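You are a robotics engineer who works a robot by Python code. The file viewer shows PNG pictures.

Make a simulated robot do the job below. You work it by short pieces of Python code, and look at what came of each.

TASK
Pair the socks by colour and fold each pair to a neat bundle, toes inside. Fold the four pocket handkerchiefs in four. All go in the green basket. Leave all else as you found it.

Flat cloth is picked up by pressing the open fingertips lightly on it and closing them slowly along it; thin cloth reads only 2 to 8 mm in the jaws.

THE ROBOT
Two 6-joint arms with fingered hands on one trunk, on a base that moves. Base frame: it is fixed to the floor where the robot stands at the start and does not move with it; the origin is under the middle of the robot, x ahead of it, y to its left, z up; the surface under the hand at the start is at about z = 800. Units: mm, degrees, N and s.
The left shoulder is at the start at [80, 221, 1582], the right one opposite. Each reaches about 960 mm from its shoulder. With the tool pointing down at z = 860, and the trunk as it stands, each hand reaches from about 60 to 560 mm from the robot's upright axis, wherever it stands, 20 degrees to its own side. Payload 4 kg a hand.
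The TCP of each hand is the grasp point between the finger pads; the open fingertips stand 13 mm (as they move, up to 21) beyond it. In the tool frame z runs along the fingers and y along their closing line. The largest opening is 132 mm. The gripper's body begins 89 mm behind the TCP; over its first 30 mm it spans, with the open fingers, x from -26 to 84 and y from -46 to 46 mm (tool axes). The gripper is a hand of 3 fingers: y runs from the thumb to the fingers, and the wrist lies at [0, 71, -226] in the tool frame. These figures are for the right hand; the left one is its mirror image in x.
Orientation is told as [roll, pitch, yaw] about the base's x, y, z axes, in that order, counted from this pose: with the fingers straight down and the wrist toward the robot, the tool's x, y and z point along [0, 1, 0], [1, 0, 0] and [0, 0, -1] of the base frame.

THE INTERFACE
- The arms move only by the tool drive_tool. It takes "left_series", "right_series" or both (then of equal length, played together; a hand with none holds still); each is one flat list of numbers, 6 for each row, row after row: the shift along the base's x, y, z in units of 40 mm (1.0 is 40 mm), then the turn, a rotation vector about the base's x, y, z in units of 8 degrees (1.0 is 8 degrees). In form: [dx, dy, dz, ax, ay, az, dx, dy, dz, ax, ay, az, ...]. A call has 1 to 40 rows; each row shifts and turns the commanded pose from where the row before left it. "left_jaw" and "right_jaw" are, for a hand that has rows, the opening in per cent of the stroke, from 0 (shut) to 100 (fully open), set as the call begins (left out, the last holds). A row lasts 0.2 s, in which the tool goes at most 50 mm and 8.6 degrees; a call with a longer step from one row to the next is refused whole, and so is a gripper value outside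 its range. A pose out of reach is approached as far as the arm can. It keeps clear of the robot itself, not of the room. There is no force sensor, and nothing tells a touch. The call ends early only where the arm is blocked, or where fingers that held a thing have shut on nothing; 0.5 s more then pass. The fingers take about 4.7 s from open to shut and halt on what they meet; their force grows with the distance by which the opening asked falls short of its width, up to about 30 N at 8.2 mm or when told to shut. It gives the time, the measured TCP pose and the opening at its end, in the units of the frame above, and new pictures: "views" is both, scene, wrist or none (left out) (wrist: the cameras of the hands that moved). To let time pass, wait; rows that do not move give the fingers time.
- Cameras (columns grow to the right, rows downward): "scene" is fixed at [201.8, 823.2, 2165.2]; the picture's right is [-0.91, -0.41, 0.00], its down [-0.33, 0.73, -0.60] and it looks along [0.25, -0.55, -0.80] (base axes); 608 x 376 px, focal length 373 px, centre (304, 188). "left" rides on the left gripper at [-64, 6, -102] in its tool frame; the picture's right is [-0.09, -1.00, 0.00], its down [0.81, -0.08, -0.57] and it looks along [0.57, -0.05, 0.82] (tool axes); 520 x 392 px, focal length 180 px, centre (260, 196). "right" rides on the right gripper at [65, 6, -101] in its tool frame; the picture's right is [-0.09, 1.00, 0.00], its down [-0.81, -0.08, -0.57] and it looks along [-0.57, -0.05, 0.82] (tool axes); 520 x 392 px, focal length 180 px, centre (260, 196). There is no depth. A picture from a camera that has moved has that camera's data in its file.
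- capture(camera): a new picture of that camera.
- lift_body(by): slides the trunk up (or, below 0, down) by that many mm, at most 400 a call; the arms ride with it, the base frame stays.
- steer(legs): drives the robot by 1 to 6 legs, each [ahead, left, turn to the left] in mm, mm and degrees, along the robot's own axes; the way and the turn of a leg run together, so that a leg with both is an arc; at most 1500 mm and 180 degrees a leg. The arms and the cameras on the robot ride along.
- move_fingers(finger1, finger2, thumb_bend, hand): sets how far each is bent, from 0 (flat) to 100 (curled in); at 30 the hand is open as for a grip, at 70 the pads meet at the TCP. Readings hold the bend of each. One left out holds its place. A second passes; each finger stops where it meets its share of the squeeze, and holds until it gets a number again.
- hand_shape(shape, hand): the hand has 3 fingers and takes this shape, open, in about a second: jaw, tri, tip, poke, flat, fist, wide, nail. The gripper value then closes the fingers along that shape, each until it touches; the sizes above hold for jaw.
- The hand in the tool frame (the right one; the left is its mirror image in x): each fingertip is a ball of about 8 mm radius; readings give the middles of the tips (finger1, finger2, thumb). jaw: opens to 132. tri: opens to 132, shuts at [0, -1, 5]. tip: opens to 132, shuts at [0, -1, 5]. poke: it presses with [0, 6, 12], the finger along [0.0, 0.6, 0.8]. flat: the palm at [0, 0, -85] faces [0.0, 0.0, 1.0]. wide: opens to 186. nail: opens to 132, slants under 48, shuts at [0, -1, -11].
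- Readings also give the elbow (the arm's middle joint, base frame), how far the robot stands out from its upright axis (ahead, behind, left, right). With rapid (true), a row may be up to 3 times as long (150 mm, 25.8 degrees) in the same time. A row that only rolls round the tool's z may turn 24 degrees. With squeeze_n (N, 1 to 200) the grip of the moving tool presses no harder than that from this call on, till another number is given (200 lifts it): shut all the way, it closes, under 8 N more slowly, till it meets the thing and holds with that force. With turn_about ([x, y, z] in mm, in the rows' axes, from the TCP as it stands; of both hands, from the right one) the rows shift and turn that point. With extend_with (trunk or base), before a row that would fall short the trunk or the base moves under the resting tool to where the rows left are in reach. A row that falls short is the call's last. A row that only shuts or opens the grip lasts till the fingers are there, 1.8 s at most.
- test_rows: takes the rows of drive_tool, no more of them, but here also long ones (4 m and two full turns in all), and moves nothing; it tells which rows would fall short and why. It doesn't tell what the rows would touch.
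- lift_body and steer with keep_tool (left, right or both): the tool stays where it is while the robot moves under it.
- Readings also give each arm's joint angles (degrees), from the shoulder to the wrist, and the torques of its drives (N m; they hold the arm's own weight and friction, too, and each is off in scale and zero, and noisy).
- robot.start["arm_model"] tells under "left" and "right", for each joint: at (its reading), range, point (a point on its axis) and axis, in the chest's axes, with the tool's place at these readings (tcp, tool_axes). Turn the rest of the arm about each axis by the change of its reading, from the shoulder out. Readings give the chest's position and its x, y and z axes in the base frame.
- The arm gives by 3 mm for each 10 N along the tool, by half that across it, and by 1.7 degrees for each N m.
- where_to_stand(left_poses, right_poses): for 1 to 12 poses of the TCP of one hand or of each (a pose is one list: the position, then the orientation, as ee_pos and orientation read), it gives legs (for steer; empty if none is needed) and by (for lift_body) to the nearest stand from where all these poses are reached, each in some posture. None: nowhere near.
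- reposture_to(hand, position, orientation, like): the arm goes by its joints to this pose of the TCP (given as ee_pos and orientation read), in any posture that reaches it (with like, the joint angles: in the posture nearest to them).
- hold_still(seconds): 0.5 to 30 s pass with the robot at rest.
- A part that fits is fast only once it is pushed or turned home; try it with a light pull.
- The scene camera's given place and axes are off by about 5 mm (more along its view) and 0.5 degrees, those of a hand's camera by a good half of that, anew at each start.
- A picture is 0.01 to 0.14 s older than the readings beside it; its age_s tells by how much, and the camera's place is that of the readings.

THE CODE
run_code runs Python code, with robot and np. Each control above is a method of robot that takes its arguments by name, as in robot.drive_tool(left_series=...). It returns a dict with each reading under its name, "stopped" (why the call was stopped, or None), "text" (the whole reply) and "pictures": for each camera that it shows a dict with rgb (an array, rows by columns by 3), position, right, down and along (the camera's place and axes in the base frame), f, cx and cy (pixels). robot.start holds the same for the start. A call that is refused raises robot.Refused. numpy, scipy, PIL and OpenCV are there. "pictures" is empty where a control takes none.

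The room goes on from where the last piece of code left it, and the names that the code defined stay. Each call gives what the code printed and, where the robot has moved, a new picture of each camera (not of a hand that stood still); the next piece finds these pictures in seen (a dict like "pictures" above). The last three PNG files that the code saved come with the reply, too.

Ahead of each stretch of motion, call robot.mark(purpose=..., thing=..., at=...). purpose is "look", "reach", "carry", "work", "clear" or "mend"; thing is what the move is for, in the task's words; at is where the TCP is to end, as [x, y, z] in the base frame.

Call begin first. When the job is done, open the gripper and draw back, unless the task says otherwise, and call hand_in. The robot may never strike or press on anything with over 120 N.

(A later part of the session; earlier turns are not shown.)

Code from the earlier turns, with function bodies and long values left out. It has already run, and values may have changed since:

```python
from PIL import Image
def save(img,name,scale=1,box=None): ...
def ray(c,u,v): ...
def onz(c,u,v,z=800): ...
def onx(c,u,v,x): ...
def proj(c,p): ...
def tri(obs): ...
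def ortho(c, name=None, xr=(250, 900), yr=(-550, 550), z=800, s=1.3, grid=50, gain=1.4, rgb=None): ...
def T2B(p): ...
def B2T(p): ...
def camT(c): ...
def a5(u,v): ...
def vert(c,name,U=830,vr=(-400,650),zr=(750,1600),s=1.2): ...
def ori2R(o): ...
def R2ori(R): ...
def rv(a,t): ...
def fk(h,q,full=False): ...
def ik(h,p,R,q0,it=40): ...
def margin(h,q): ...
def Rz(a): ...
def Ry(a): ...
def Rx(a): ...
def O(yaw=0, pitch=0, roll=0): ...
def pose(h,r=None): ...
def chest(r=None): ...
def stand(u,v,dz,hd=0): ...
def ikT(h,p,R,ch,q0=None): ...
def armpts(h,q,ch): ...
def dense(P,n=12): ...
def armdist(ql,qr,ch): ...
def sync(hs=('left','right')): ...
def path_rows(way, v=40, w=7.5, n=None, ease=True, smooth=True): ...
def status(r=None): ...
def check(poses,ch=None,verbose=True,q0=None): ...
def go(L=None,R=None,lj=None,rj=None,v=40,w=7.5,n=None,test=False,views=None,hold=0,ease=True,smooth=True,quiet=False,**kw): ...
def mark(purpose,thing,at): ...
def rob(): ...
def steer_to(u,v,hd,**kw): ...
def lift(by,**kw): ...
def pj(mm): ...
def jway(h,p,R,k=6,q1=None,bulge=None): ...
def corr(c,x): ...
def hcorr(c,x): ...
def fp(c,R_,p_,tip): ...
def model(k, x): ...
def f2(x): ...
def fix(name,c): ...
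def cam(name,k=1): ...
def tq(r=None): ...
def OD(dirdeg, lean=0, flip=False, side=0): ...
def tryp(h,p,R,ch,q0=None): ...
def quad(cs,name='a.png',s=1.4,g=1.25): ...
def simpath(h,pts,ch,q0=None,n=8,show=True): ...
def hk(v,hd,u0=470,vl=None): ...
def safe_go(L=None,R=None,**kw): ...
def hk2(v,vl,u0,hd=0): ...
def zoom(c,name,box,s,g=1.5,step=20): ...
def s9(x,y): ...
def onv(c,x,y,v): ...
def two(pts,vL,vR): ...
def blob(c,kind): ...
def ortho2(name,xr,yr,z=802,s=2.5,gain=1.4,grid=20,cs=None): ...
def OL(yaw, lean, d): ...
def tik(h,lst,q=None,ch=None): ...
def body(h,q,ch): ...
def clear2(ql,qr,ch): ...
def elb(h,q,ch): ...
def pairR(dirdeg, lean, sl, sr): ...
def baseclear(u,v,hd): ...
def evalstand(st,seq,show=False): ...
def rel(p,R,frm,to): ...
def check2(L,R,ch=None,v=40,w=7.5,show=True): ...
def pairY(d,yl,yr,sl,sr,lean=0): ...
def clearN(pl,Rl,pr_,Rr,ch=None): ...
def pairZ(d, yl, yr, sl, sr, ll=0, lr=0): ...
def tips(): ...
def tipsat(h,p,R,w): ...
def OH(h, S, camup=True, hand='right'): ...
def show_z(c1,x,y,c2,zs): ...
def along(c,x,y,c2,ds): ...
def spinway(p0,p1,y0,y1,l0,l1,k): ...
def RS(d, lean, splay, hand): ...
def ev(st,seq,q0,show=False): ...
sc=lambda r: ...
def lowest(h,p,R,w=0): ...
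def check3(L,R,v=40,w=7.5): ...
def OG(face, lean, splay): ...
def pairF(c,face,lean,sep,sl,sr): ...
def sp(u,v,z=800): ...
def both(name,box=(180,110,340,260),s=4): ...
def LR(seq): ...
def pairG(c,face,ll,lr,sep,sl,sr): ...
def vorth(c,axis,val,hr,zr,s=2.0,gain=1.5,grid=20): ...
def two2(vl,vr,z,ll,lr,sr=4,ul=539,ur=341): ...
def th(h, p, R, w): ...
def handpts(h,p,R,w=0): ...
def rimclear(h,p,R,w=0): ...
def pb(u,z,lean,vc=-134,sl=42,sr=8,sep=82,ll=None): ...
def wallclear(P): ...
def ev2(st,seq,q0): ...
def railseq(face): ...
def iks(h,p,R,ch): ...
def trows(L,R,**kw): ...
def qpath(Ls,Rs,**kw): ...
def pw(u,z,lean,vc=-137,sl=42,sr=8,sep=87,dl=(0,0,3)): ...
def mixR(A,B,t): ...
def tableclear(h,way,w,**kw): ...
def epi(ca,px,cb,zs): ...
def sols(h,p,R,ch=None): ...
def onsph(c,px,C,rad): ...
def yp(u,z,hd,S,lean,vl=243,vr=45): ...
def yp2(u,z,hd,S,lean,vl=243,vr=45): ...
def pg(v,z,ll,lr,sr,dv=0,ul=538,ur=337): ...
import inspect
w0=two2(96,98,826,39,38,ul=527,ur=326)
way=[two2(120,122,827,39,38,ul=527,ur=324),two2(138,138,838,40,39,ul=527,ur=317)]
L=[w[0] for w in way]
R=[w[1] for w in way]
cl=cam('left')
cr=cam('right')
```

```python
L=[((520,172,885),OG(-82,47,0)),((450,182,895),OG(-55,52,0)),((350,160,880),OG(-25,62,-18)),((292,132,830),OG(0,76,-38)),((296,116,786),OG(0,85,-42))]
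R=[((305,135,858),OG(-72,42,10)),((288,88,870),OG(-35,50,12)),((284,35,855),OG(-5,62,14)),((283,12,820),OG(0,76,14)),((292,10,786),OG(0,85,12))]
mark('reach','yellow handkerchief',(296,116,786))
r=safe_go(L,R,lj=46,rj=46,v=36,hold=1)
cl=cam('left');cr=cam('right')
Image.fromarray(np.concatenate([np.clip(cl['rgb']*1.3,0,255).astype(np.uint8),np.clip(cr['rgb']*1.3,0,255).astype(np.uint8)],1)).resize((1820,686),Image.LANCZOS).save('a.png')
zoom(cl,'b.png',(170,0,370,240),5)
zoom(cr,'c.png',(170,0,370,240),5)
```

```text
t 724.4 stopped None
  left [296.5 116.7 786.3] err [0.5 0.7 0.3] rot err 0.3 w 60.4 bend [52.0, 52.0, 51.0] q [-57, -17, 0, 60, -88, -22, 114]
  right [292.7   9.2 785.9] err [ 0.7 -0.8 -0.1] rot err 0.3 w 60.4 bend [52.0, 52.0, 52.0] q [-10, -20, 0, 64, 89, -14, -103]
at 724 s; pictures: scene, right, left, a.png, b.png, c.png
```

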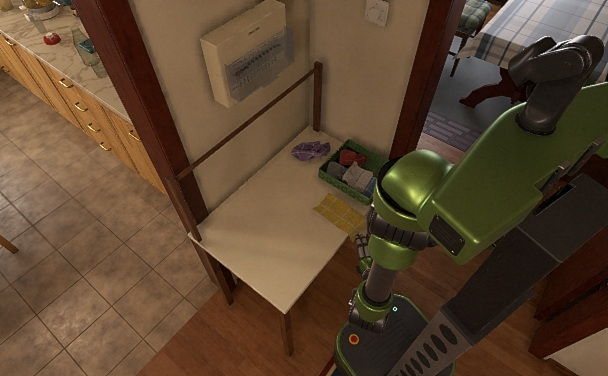

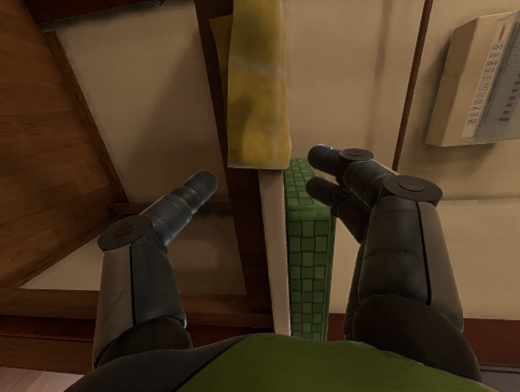

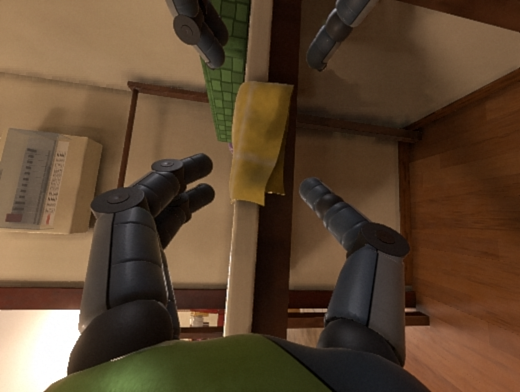

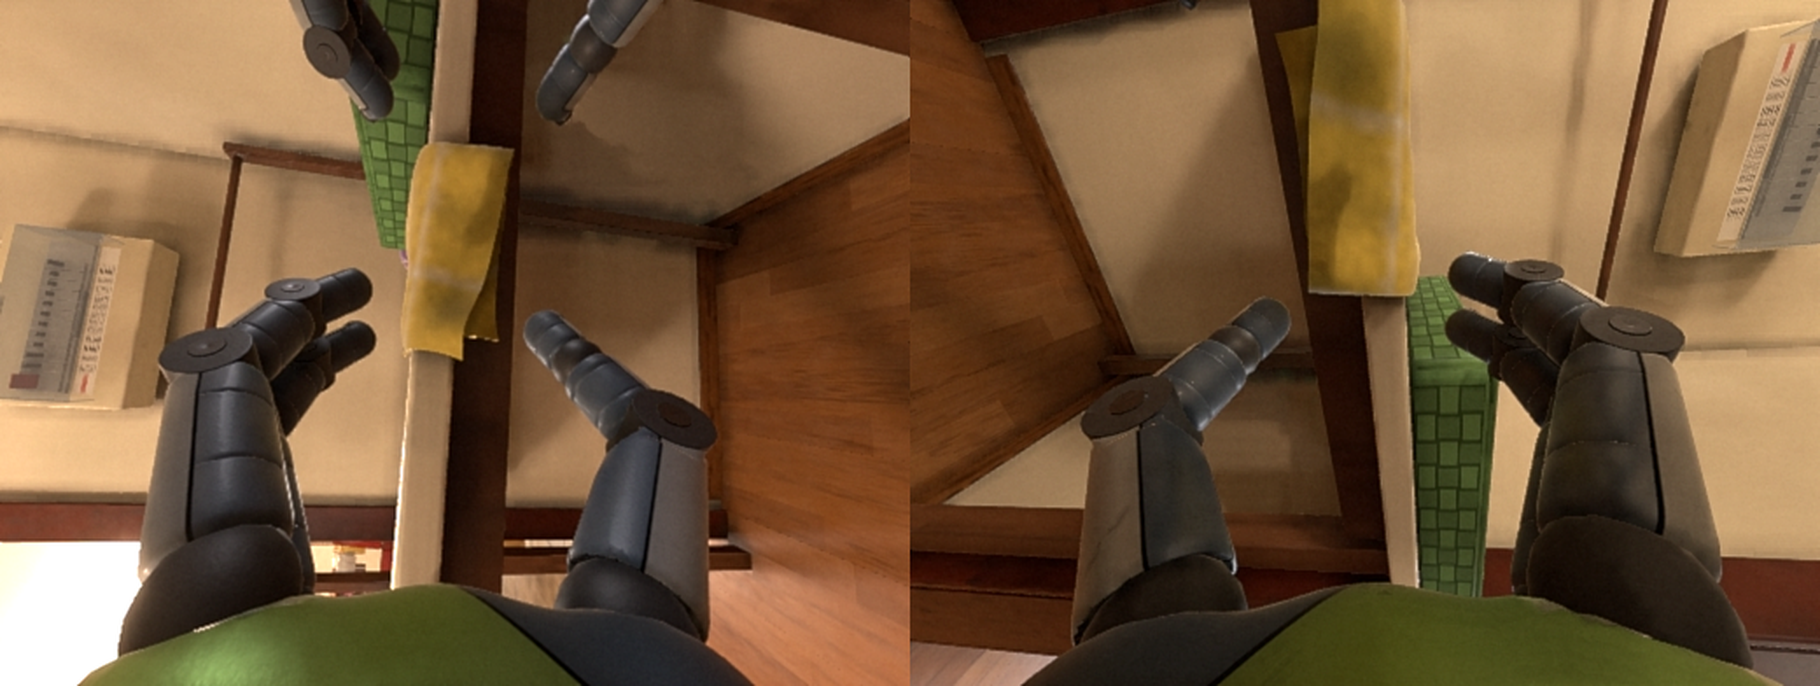

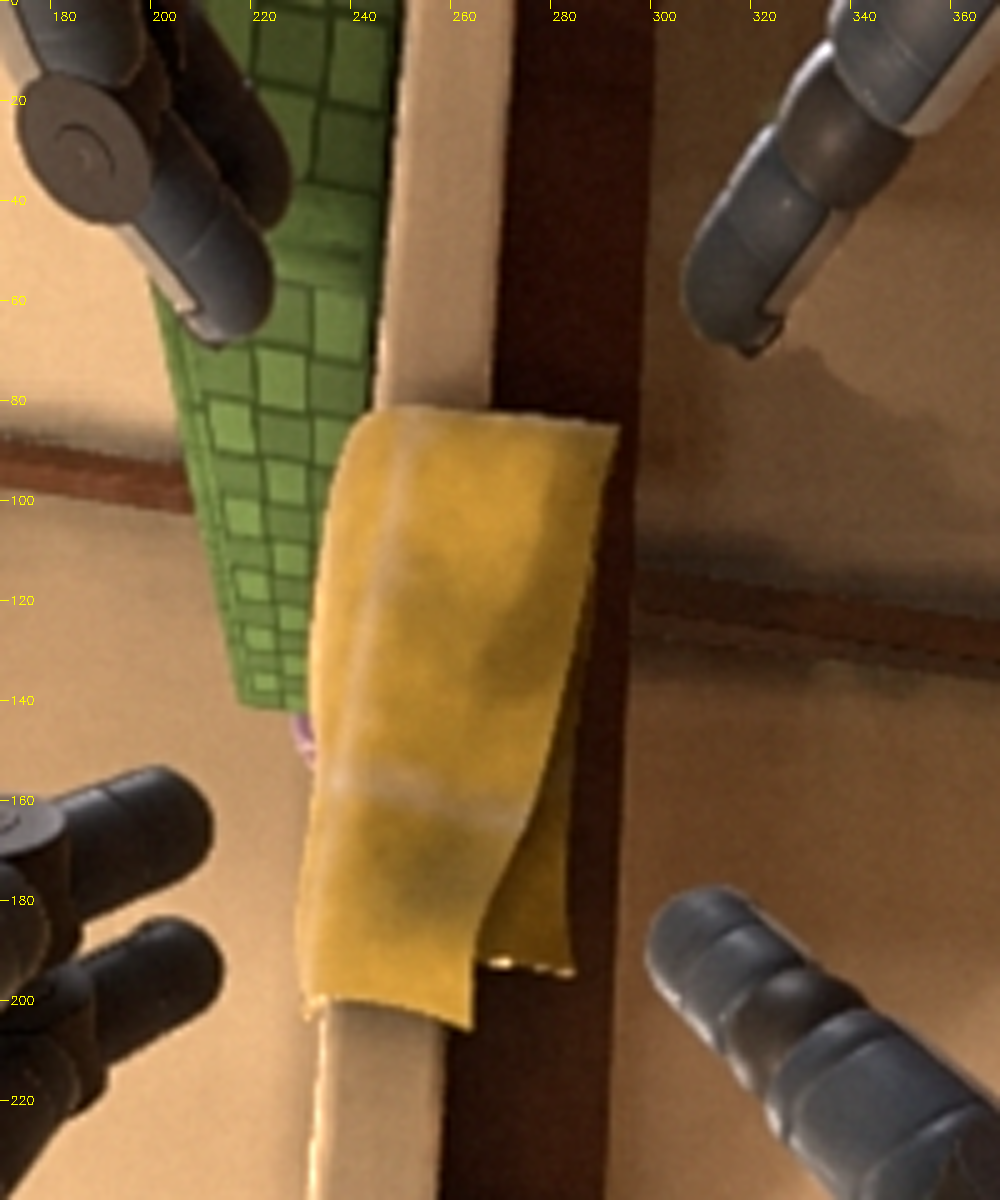

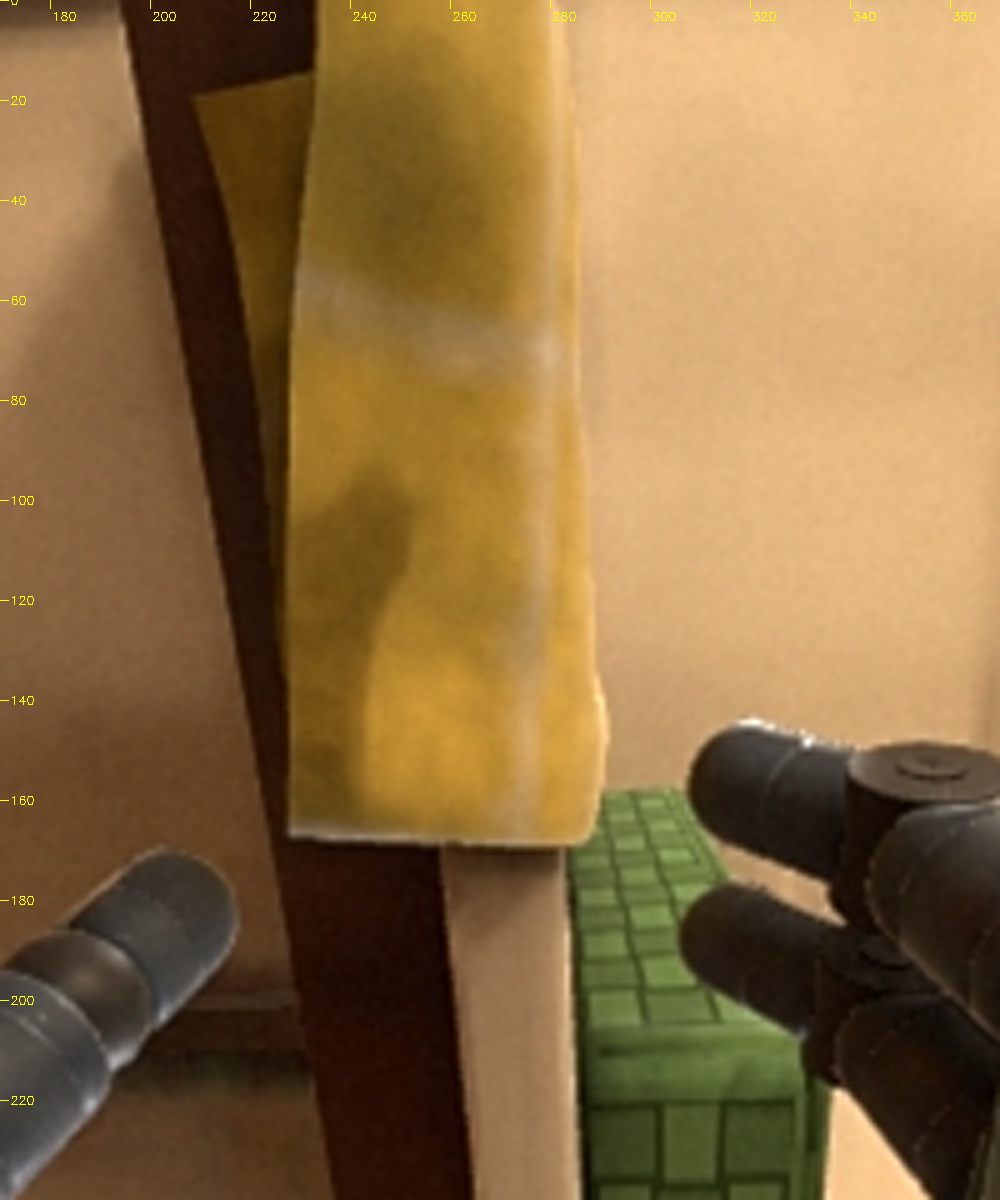

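```python
print('tube end',tri([(cl,293.6,85),(cr,228,167)]))
print('bottom corner',tri([(cl,285,194.5),(cr,208.5,19.5)]))
print('top line end',tri([(cl,275,165),(cr,229.5,55)]))
print('top line cross',tri([(cl,237,156),(cr,279,70)]))
print('tube line',tri([(cl,250,81.5),(cr,274,169)]))
for u in (325,335,345): print(u,onx(cl,264.5,206,u))
for h in ('left','right'): print(h,np.round(tips(h),1) if not isinstance(tips(h),dict) else tips(h))
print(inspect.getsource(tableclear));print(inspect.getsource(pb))
```

```text
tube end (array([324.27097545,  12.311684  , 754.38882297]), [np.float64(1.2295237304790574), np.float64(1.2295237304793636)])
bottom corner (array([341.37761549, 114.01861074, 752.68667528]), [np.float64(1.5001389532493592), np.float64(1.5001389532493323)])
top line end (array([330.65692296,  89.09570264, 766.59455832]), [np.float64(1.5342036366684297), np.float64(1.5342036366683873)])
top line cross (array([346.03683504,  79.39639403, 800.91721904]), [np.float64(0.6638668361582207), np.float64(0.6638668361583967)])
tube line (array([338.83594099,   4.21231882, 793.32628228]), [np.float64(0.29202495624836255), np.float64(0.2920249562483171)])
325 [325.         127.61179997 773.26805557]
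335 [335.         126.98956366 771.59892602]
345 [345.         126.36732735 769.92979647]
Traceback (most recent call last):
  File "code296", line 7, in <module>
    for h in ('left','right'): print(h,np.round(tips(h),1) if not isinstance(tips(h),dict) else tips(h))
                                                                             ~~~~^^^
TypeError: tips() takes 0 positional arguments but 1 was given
at 724 s; pictures: none, as the robot has not moved
```

```python
# apron: lower edge seen in both pictures
for c,pts in ((cl,[(297,80),(293,200)]),(cr,[(200,40),(228,190)])):
    for p in pts: print([onx(c,*p,u).round(0).tolist() for u in (365,380,395)])
w=60.4
RL=OG(0,85,-42);RR=OG(0,85,12)
hl=[(322,101,746),(351,101,743),(351,101,755),(340,101,766),(328,101,777),(322,101,791)]
hr=[(312,21,744),(338,21,743),(340,21,755),(330,21,767),(319,21,779),(315,21,792)]
L=[(th('left',p,RL,w),RL) for p in hl];R=[(th('right',p,RR,w),RR) for p in hr]
print([l[0].round() for l in L]);print([l[0].round() for l in R])
print(tableclear('left',L,w),tableclear('right',R,w))
```

```text
[[365.0, -29.0, 737.0], [380.0, -42.0, 732.0], [395.0, -55.0, 727.0]]
[[365.0, 116.0, 735.0], [380.0, 114.0, 730.0], [395.0, 113.0, 725.0]]
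[[365.0, 112.0, 737.0], [380.0, 117.0, 732.0], [395.0, 123.0, 727.0]]
[[365.0, -24.0, 738.0], [380.0, -29.0, 733.0], [395.0, -35.0, 728.0]]
[array([323., 104., 786.]), array([352., 104., 783.]), array([352., 104., 795.]), array([341., 104., 806.]), array([329., 104., 817.]), array([323., 104., 831.])]
[array([312.,  20., 784.]), array([338.,  20., 783.]), array([340.,  20., 795.]), array([330.,  20., 807.]), array([319.,  20., 819.]), array([315.,  20., 832.])]
6 7
at 724 s; pictures: none, as the robot has not moved
```

```python
hl=[(322,101,746),(349,101,743),(349,101,755),(340,101,766),(328,101,777),(323,101,791)]
L=[(th('left',p,RL,w),RL) for p in hl]
mark('reach','yellow handkerchief',(323,104,831))
r=safe_go(L,R,v=10,hold=1)
cl=cam('left');cr=cam('right')
zoom(cl,'b.png',(170,40,370,260),5)
zoom(cr,'c.png',(150,40,350,260),5)
tips()
```

```text
t 728.2 stopped None
  left [325.1 104.7 830. ] err [ 1.5  1.1 -0.6] rot err 0.3 w 60.4 bend [52.0, 52.0, 51.0] q [-48, -20, 0, 74, -60, -17, 78]
  right [315.2  19.9 830.6] err [ 0.5 -0.3 -1.1] rot err 0.3 w 60.4 bend [52.0, 52.0, 52.0] q [-16, -23, 0, 77, 50, -14, -59]
left [[-12.2, 38.4, 4.9], [12.0, 37.5, 5.0], [-0.1, -40.2, 3.6]] [[323.9, 92.2, 868.6], [340.1, 110.0, 866.3], [324.1, 102.4, 789.7]]
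right [[11.4, 38.0, 4.8], [-11.7, 37.9, 5.2], [0.2, -38.9, 3.9]] [[320.6, 32.0, 868.3], [325.7, 9.4, 867.7], [315.7, 21.0, 791.5]]
at 728 s; pictures: scene, right, left, b.png, c.png
```

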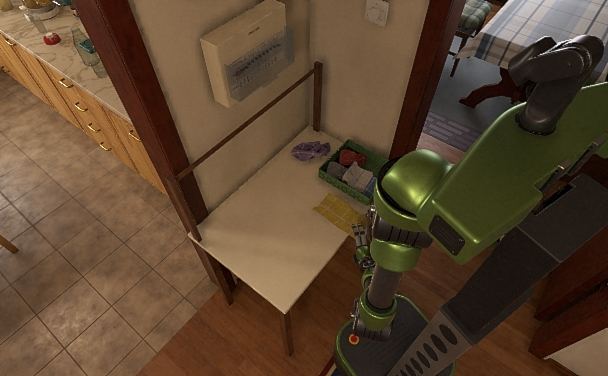

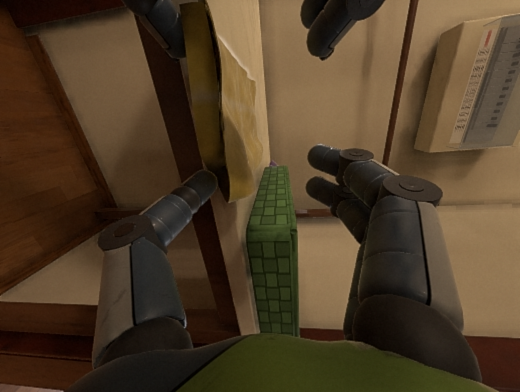

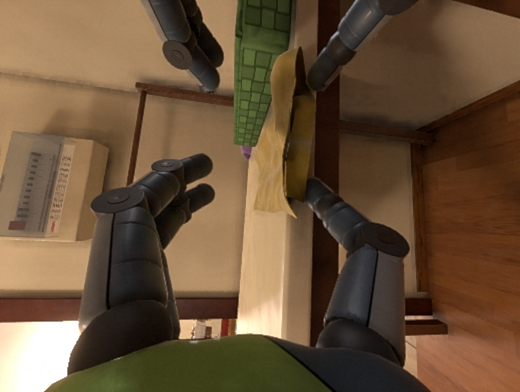

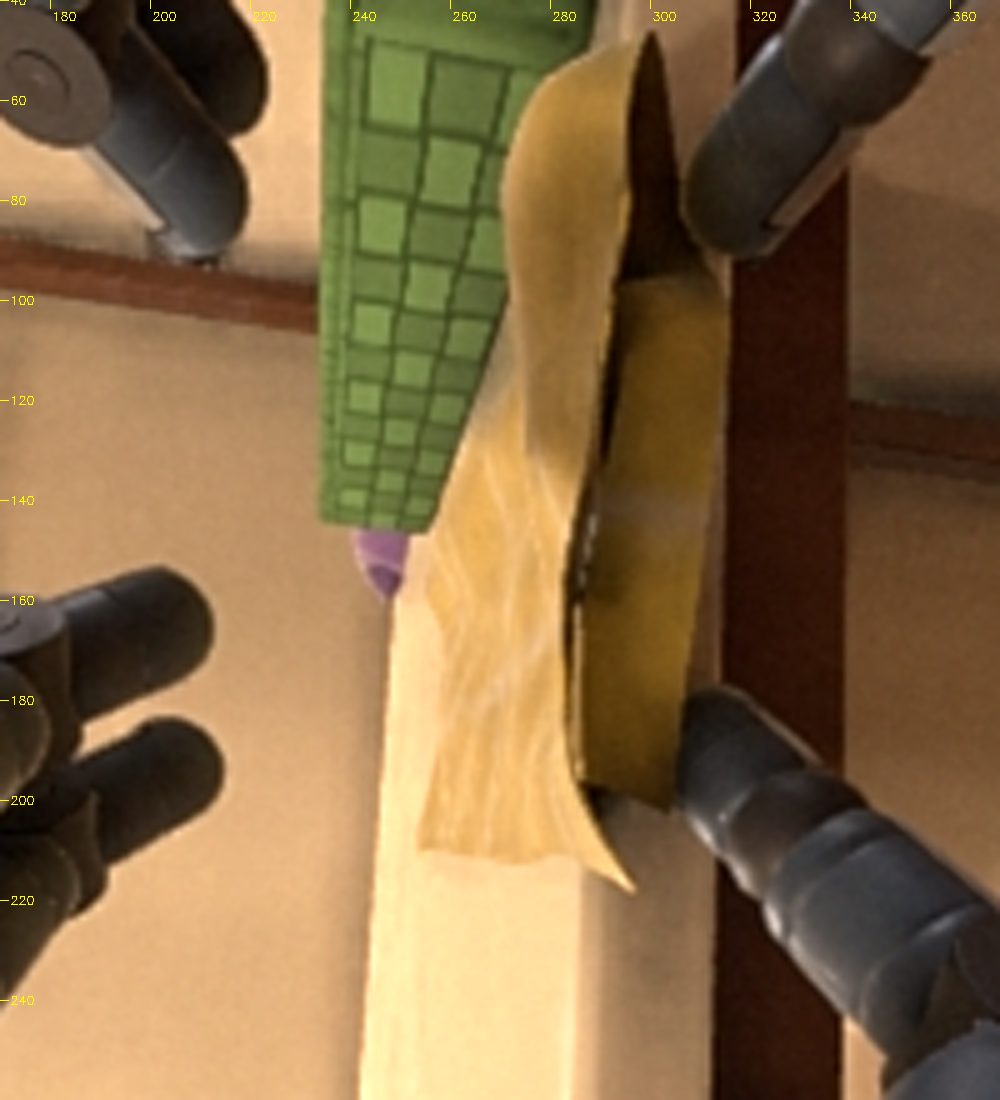

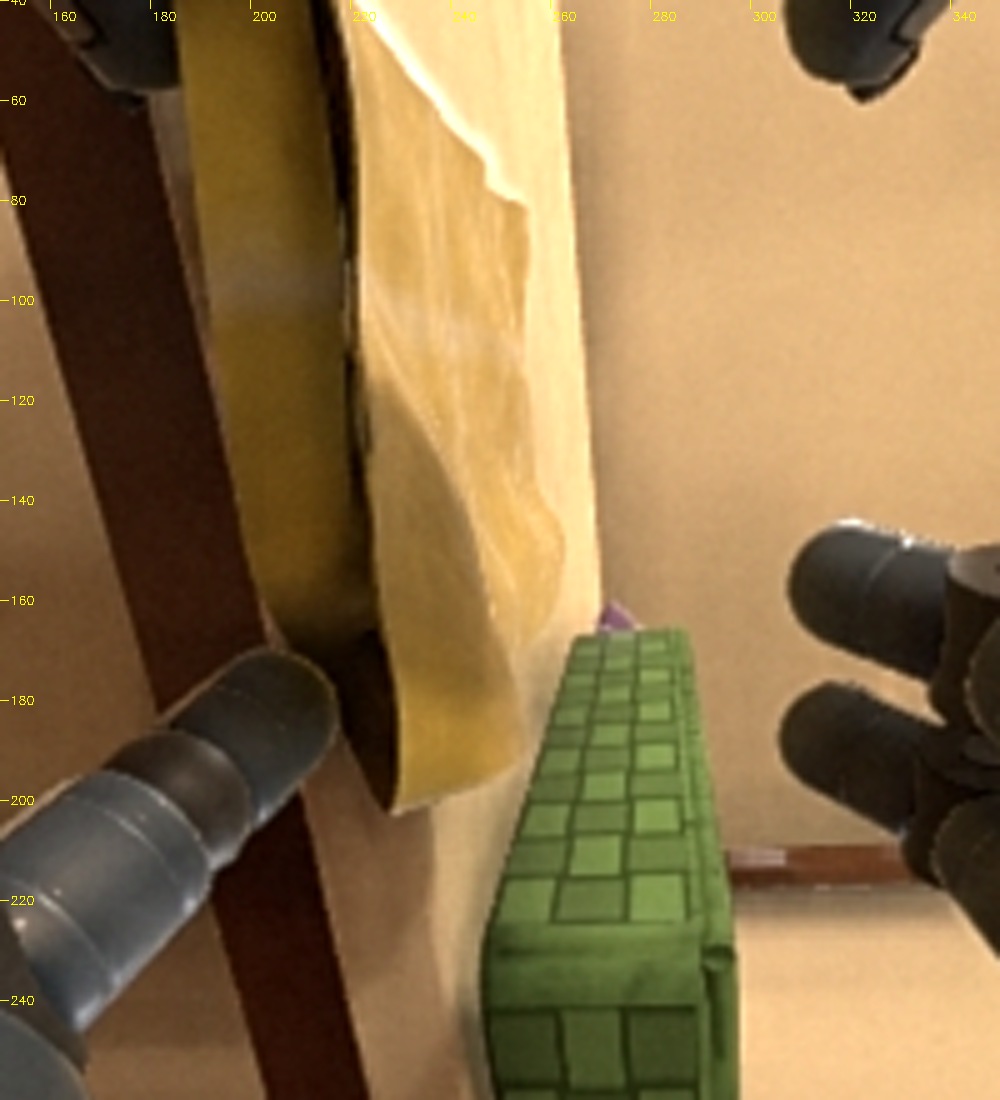

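```python
print('tube end',tri([(cl,300,46.5),(cr,229,202.5)]))
print('bottom line end',tri([(cl,310.5,143),(cr,191,97)]))
print('top line end',tri([(cl,283,166),(cr,222,97)]))
print('bottom line top',tri([(cl,290,143),(cr,217,96)]))
zoom(cr,'c.png',(150,0,300,120),7)
Image.fromarray(np.concatenate([vorth(cl,'u',325,(-30,150),(760,850),s=5),vorth(cr,'u',325,(-30,150),(760,850),s=5)],0)).save('a.png')
cs=cam('scene');zoom(cs,'b.png',(300,170,390,260),10)
```

```text
tube end (array([306.75148875,   8.85223299, 808.41988757]), [np.float64(1.2368287348119378), np.float64(1.2368287348119054)])
bottom line end (array([314.76226599,  72.43264259, 795.01839859]), [np.float64(0.8881471147445124), np.float64(0.8881471147446163)])
top line end (array([361.32350543,  76.09845058, 800.57621393]), [np.float64(0.15266720947504844), np.float64(0.15266720947511717)])
bottom line top (array([319.82012453,  71.94690273, 808.38730119]), [np.float64(1.1853712518939137), np.float64(1.1853712518939439)])
at 728 s; pictures: c.png, a.png, b.png
```

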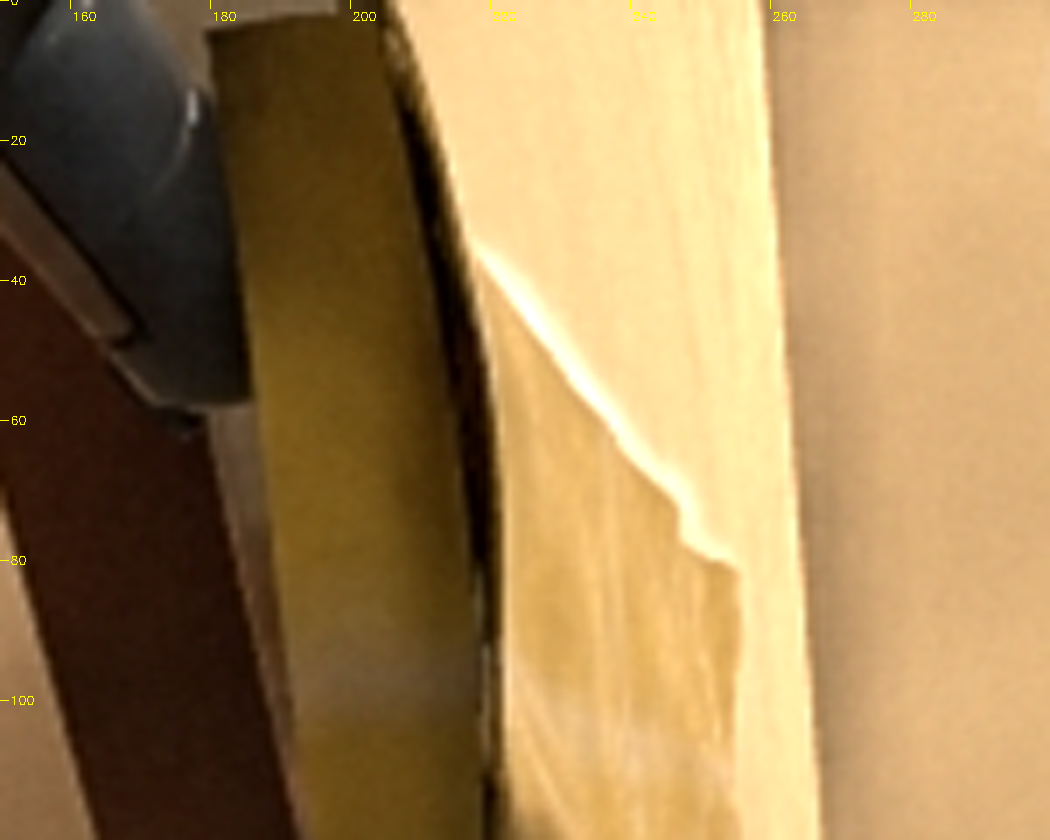

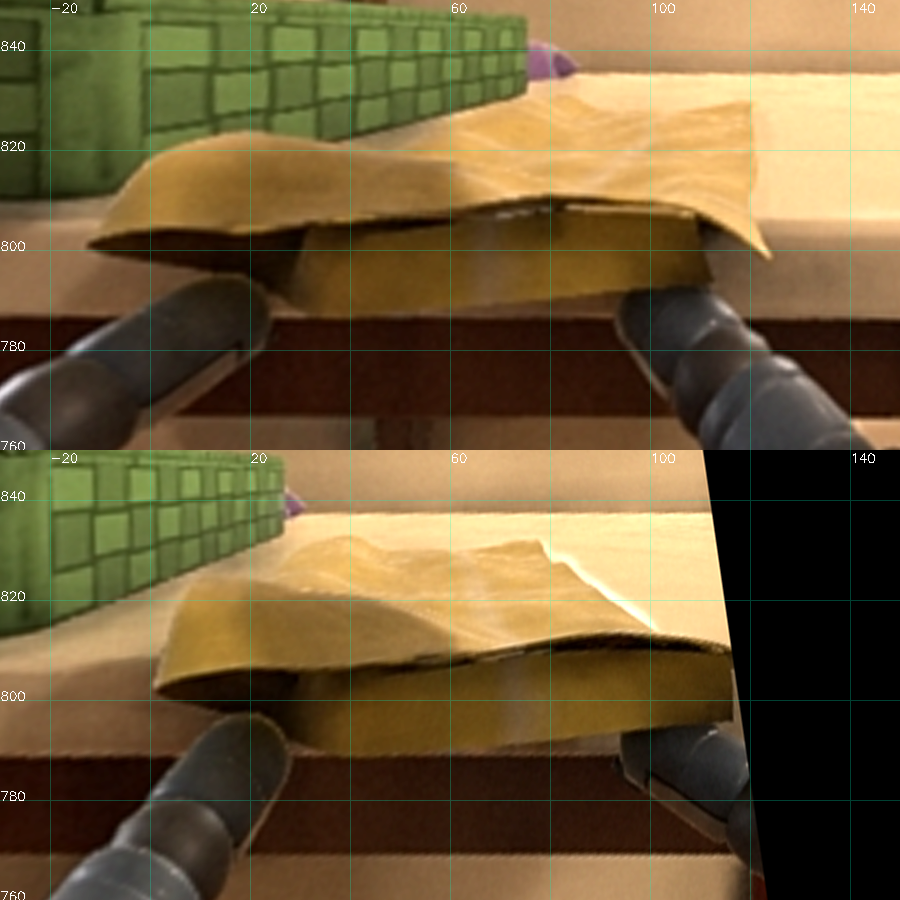

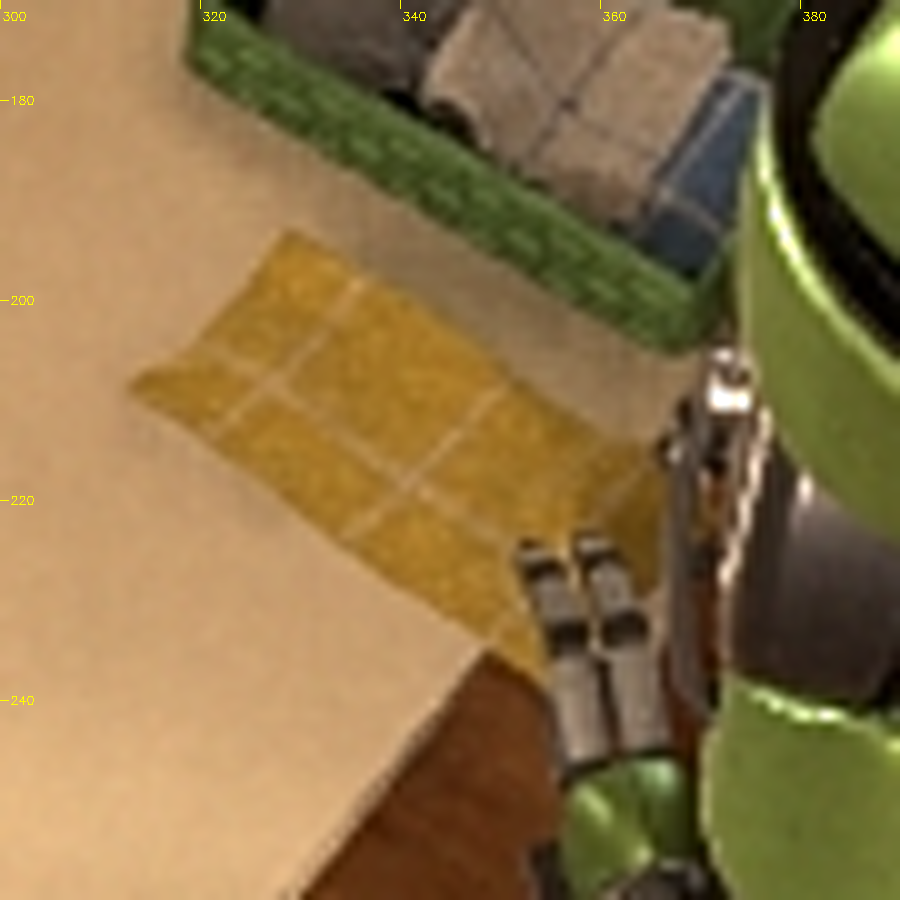

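```python
r=go([((328,103,811),RL)],[((320,20,811),RR)],lj=0,rj=0,n=10,hold=3)
cl=cam('left');cr=cam('right')
zoom(cl,'b.png',(190,40,350,260),5)
zoom(cr,'c.png',(170,40,330,260),5)
tips()
```

```text
t 731.5 stopped None
  left [329.1 103.4 810.4] err [ 1.1  0.4 -0.6] rot err 0.3 w 0.0 bend [71.0, 71.0, 70.0] q [-46, -18, 0, 68, -71, -15, 89]
  right [320.7  19.4 810.6] err [ 0.7 -0.6 -0.4] rot err 0.4 w 0.0 bend [71.0, 70.0, 70.0] q [-16, -20, 0, 70, 63, -12, -72]
left [[-11.6, 5.2, 7.4], [12.0, 5.0, 5.8], [-0.2, -10.8, 5.3]] [[327.2, 89.8, 815.7], [341.8, 108.4, 814.3], [331.9, 99.7, 799.3]]
right [[11.9, 3.7, 5.7], [-12.2, 6.0, 6.3], [-0.2, -5.2, 5.5]] [[324.2, 32.2, 814.1], [329.9, 8.7, 815.9], [325.7, 20.4, 805.0]]
at 731 s; pictures: scene, right, left, b.png, c.png
```

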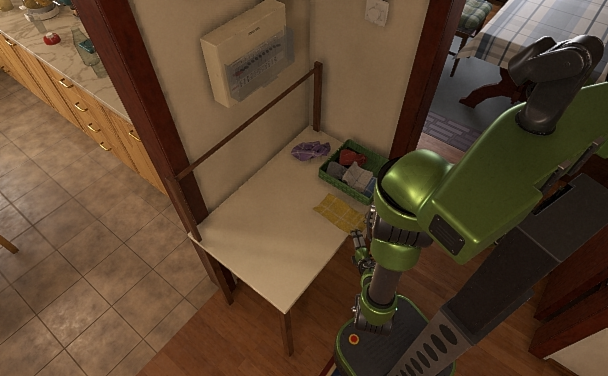

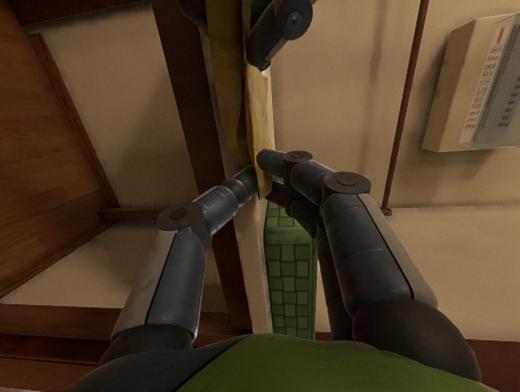

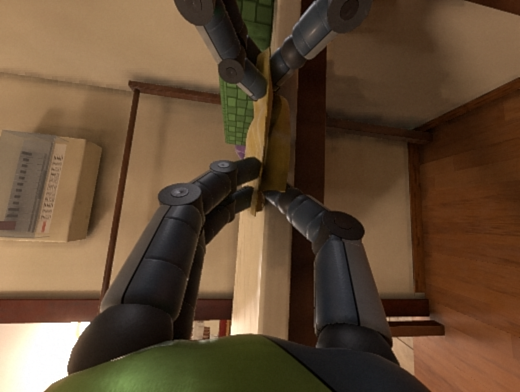

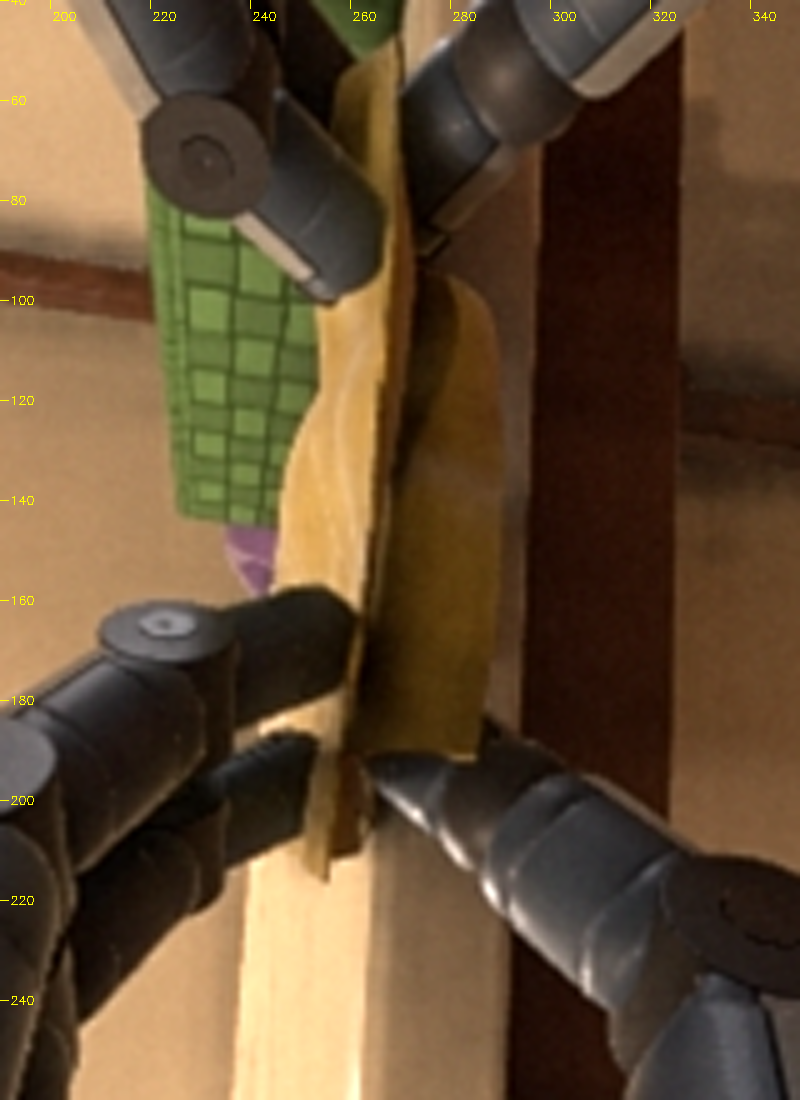

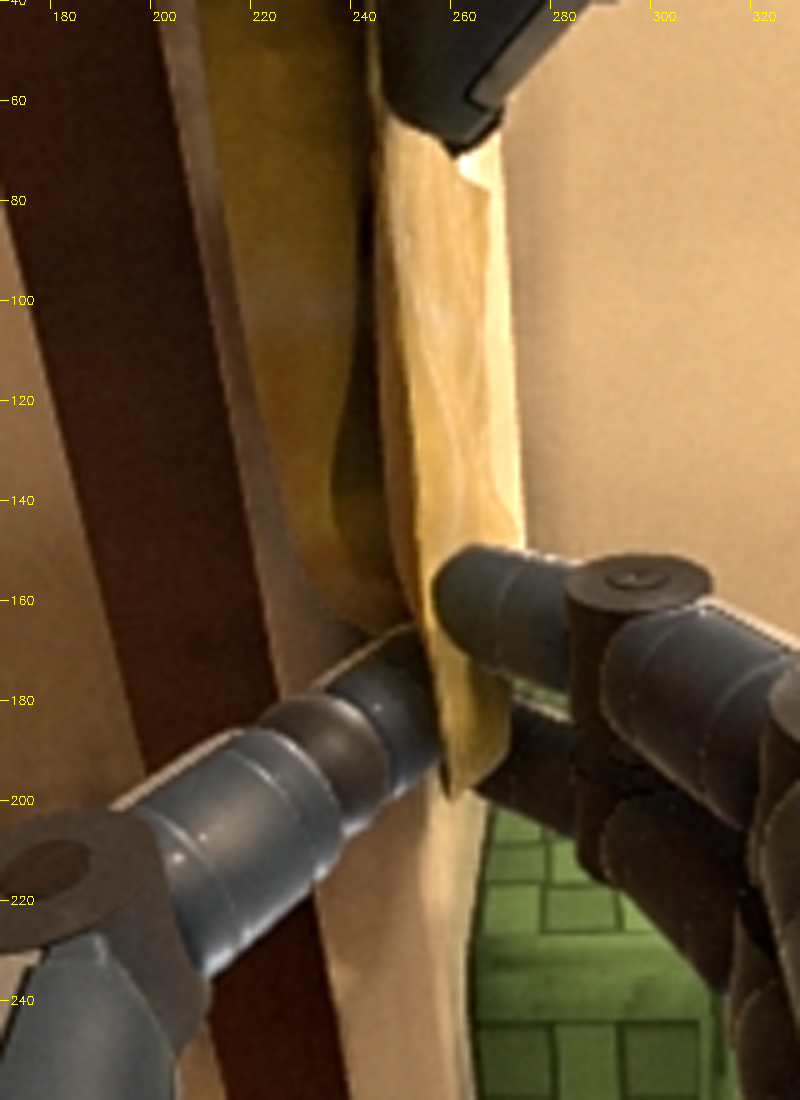

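```python
sep=84
way=[pw(333,860,82,61,42,11,sep,(6,0,1)),pw(352,950,74,58,42,9,sep,(3,0,2)),pw(375,1040,68,45,42,8,sep,(0,0,2)),pw(385,1100,68,-15,42,8,sep,(0,0,2)),pw(378,1104,68,-95,42,8,sep,(0,0,2)),pw(372,1100,66,-138,42,8,sep,(0,0,2))]
L=[w_[0] for w_ in way];R=[w_[1] for w_ in way]
mark('carry','yellow handkerchief',(372,-96,1100))
r=safe_go(L[:3],R[:3],v=28,hold=0)
cl=cam('left');cr=cam('right')
Image.fromarray(np.concatenate([np.clip(cl['rgb']*1.3,0,255).astype(np.uint8),np.clip(cr['rgb']*1.3,0,255).astype(np.uint8)],1)).resize((1820,686),Image.LANCZOS).save('a.png')
```

```text
t 734.9 stopped None
  left [ 376.6   87.2 1041.3] err [ 1.6  0.2 -0.7] rot err 0.2 w 0.0 bend [71.0, 71.0, 70.0] q [-29, -26, 0, 124, 9, -62, 10]
  right [ 376.1    2.4 1039.9] err [ 1.1 -0.6 -0.1] rot err 0.1 w 0.0 bend [71.0, 70.0, 70.0] q [-17, -23, 0, 125, 7, -75, -8]
at 736 s; pictures: scene, right, left, a.png
```

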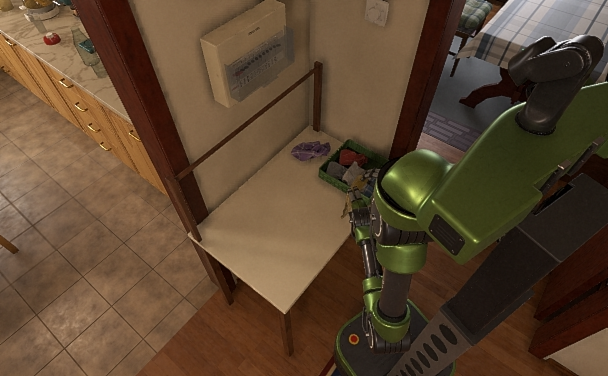

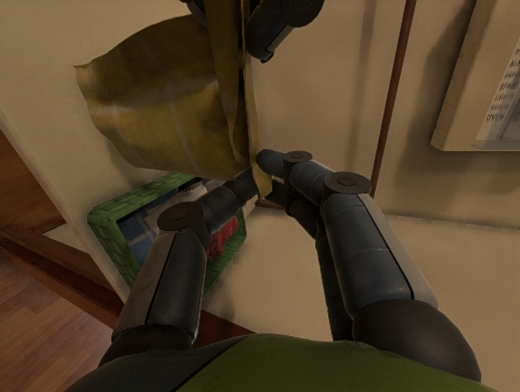

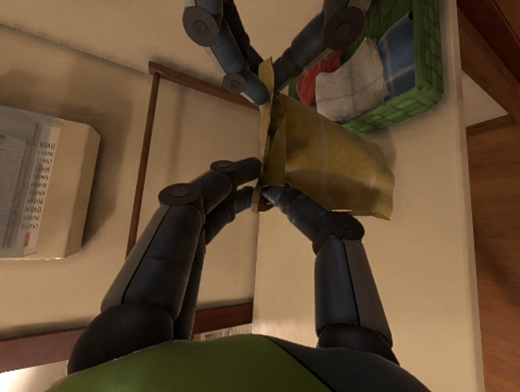

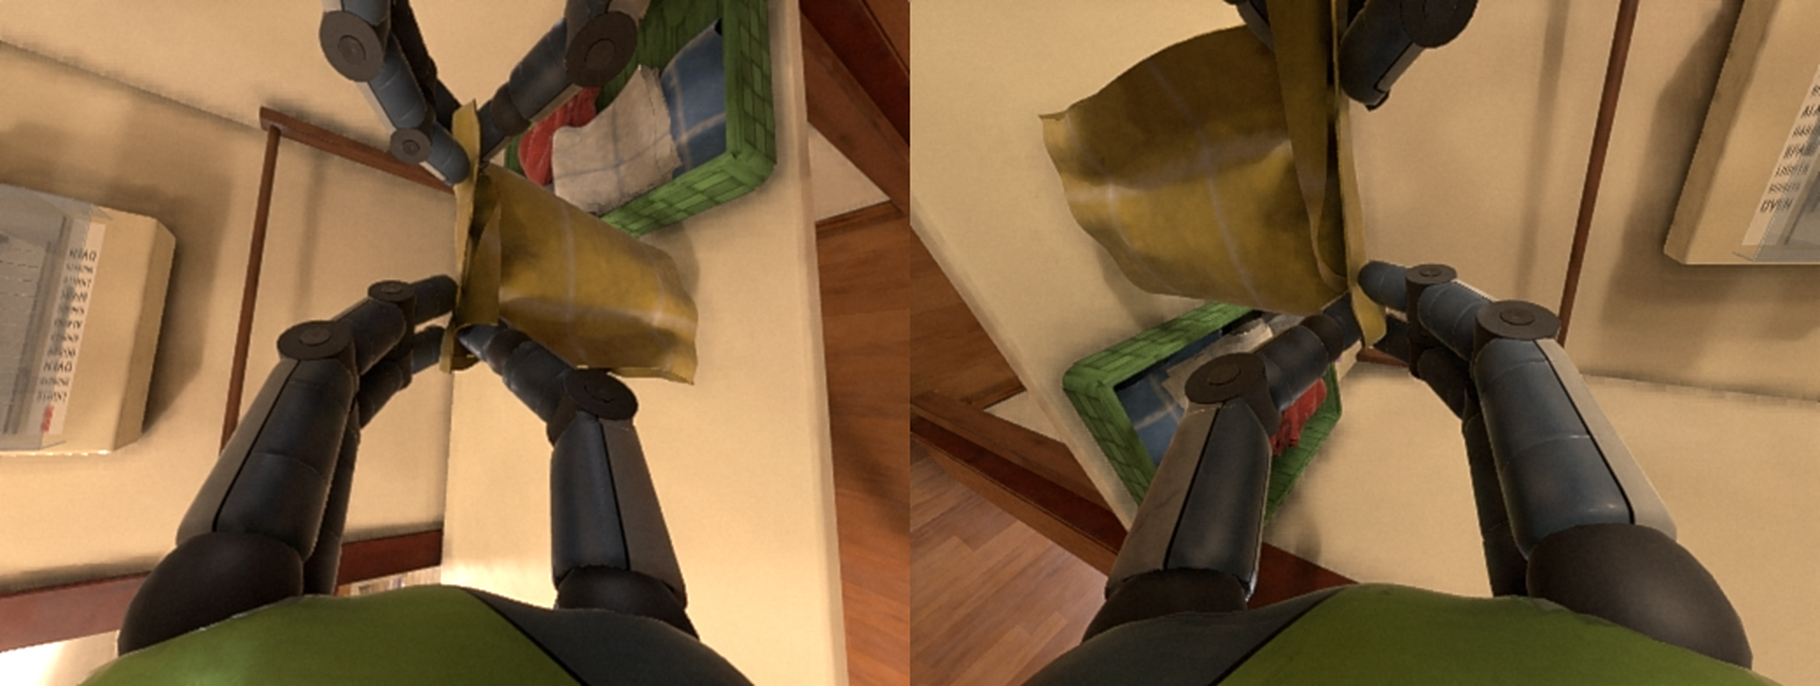

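```python
r=safe_go(L[3:],R[3:],v=26,hold=3)
cl=cam('left');cr=cam('right');cs=cam('scene')
Image.fromarray(np.concatenate([np.clip(cl['rgb']*1.3,0,255).astype(np.uint8),np.clip(cr['rgb']*1.3,0,255).astype(np.uint8)],1)).resize((1820,686),Image.LANCZOS).save('a.png')
zoom(cl,'b.png',(240,60,460,280),5,1.7)
zoom(cr,'c.png',(40,20,300,280),4,1.7)
```

```text
t 738.3 stopped None
  left [ 373.   -95.2 1101.3] err [ 1.   0.8 -0.7] rot err 0.3 w 0.0 bend [71.0, 71.0, 70.0] q [-49, 0, 0, 112, -2, -77, 32]
  right [ 372.3 -179.8 1099.2] err [ 0.3  0.2 -0.8] rot err 0.1 w 0.0 bend [71.0, 70.0, 70.0] q [21, -10, 0, 126, 21, -99, -39]
at 739 s; pictures: scene, right, left, a.png, b.png, c.png
```

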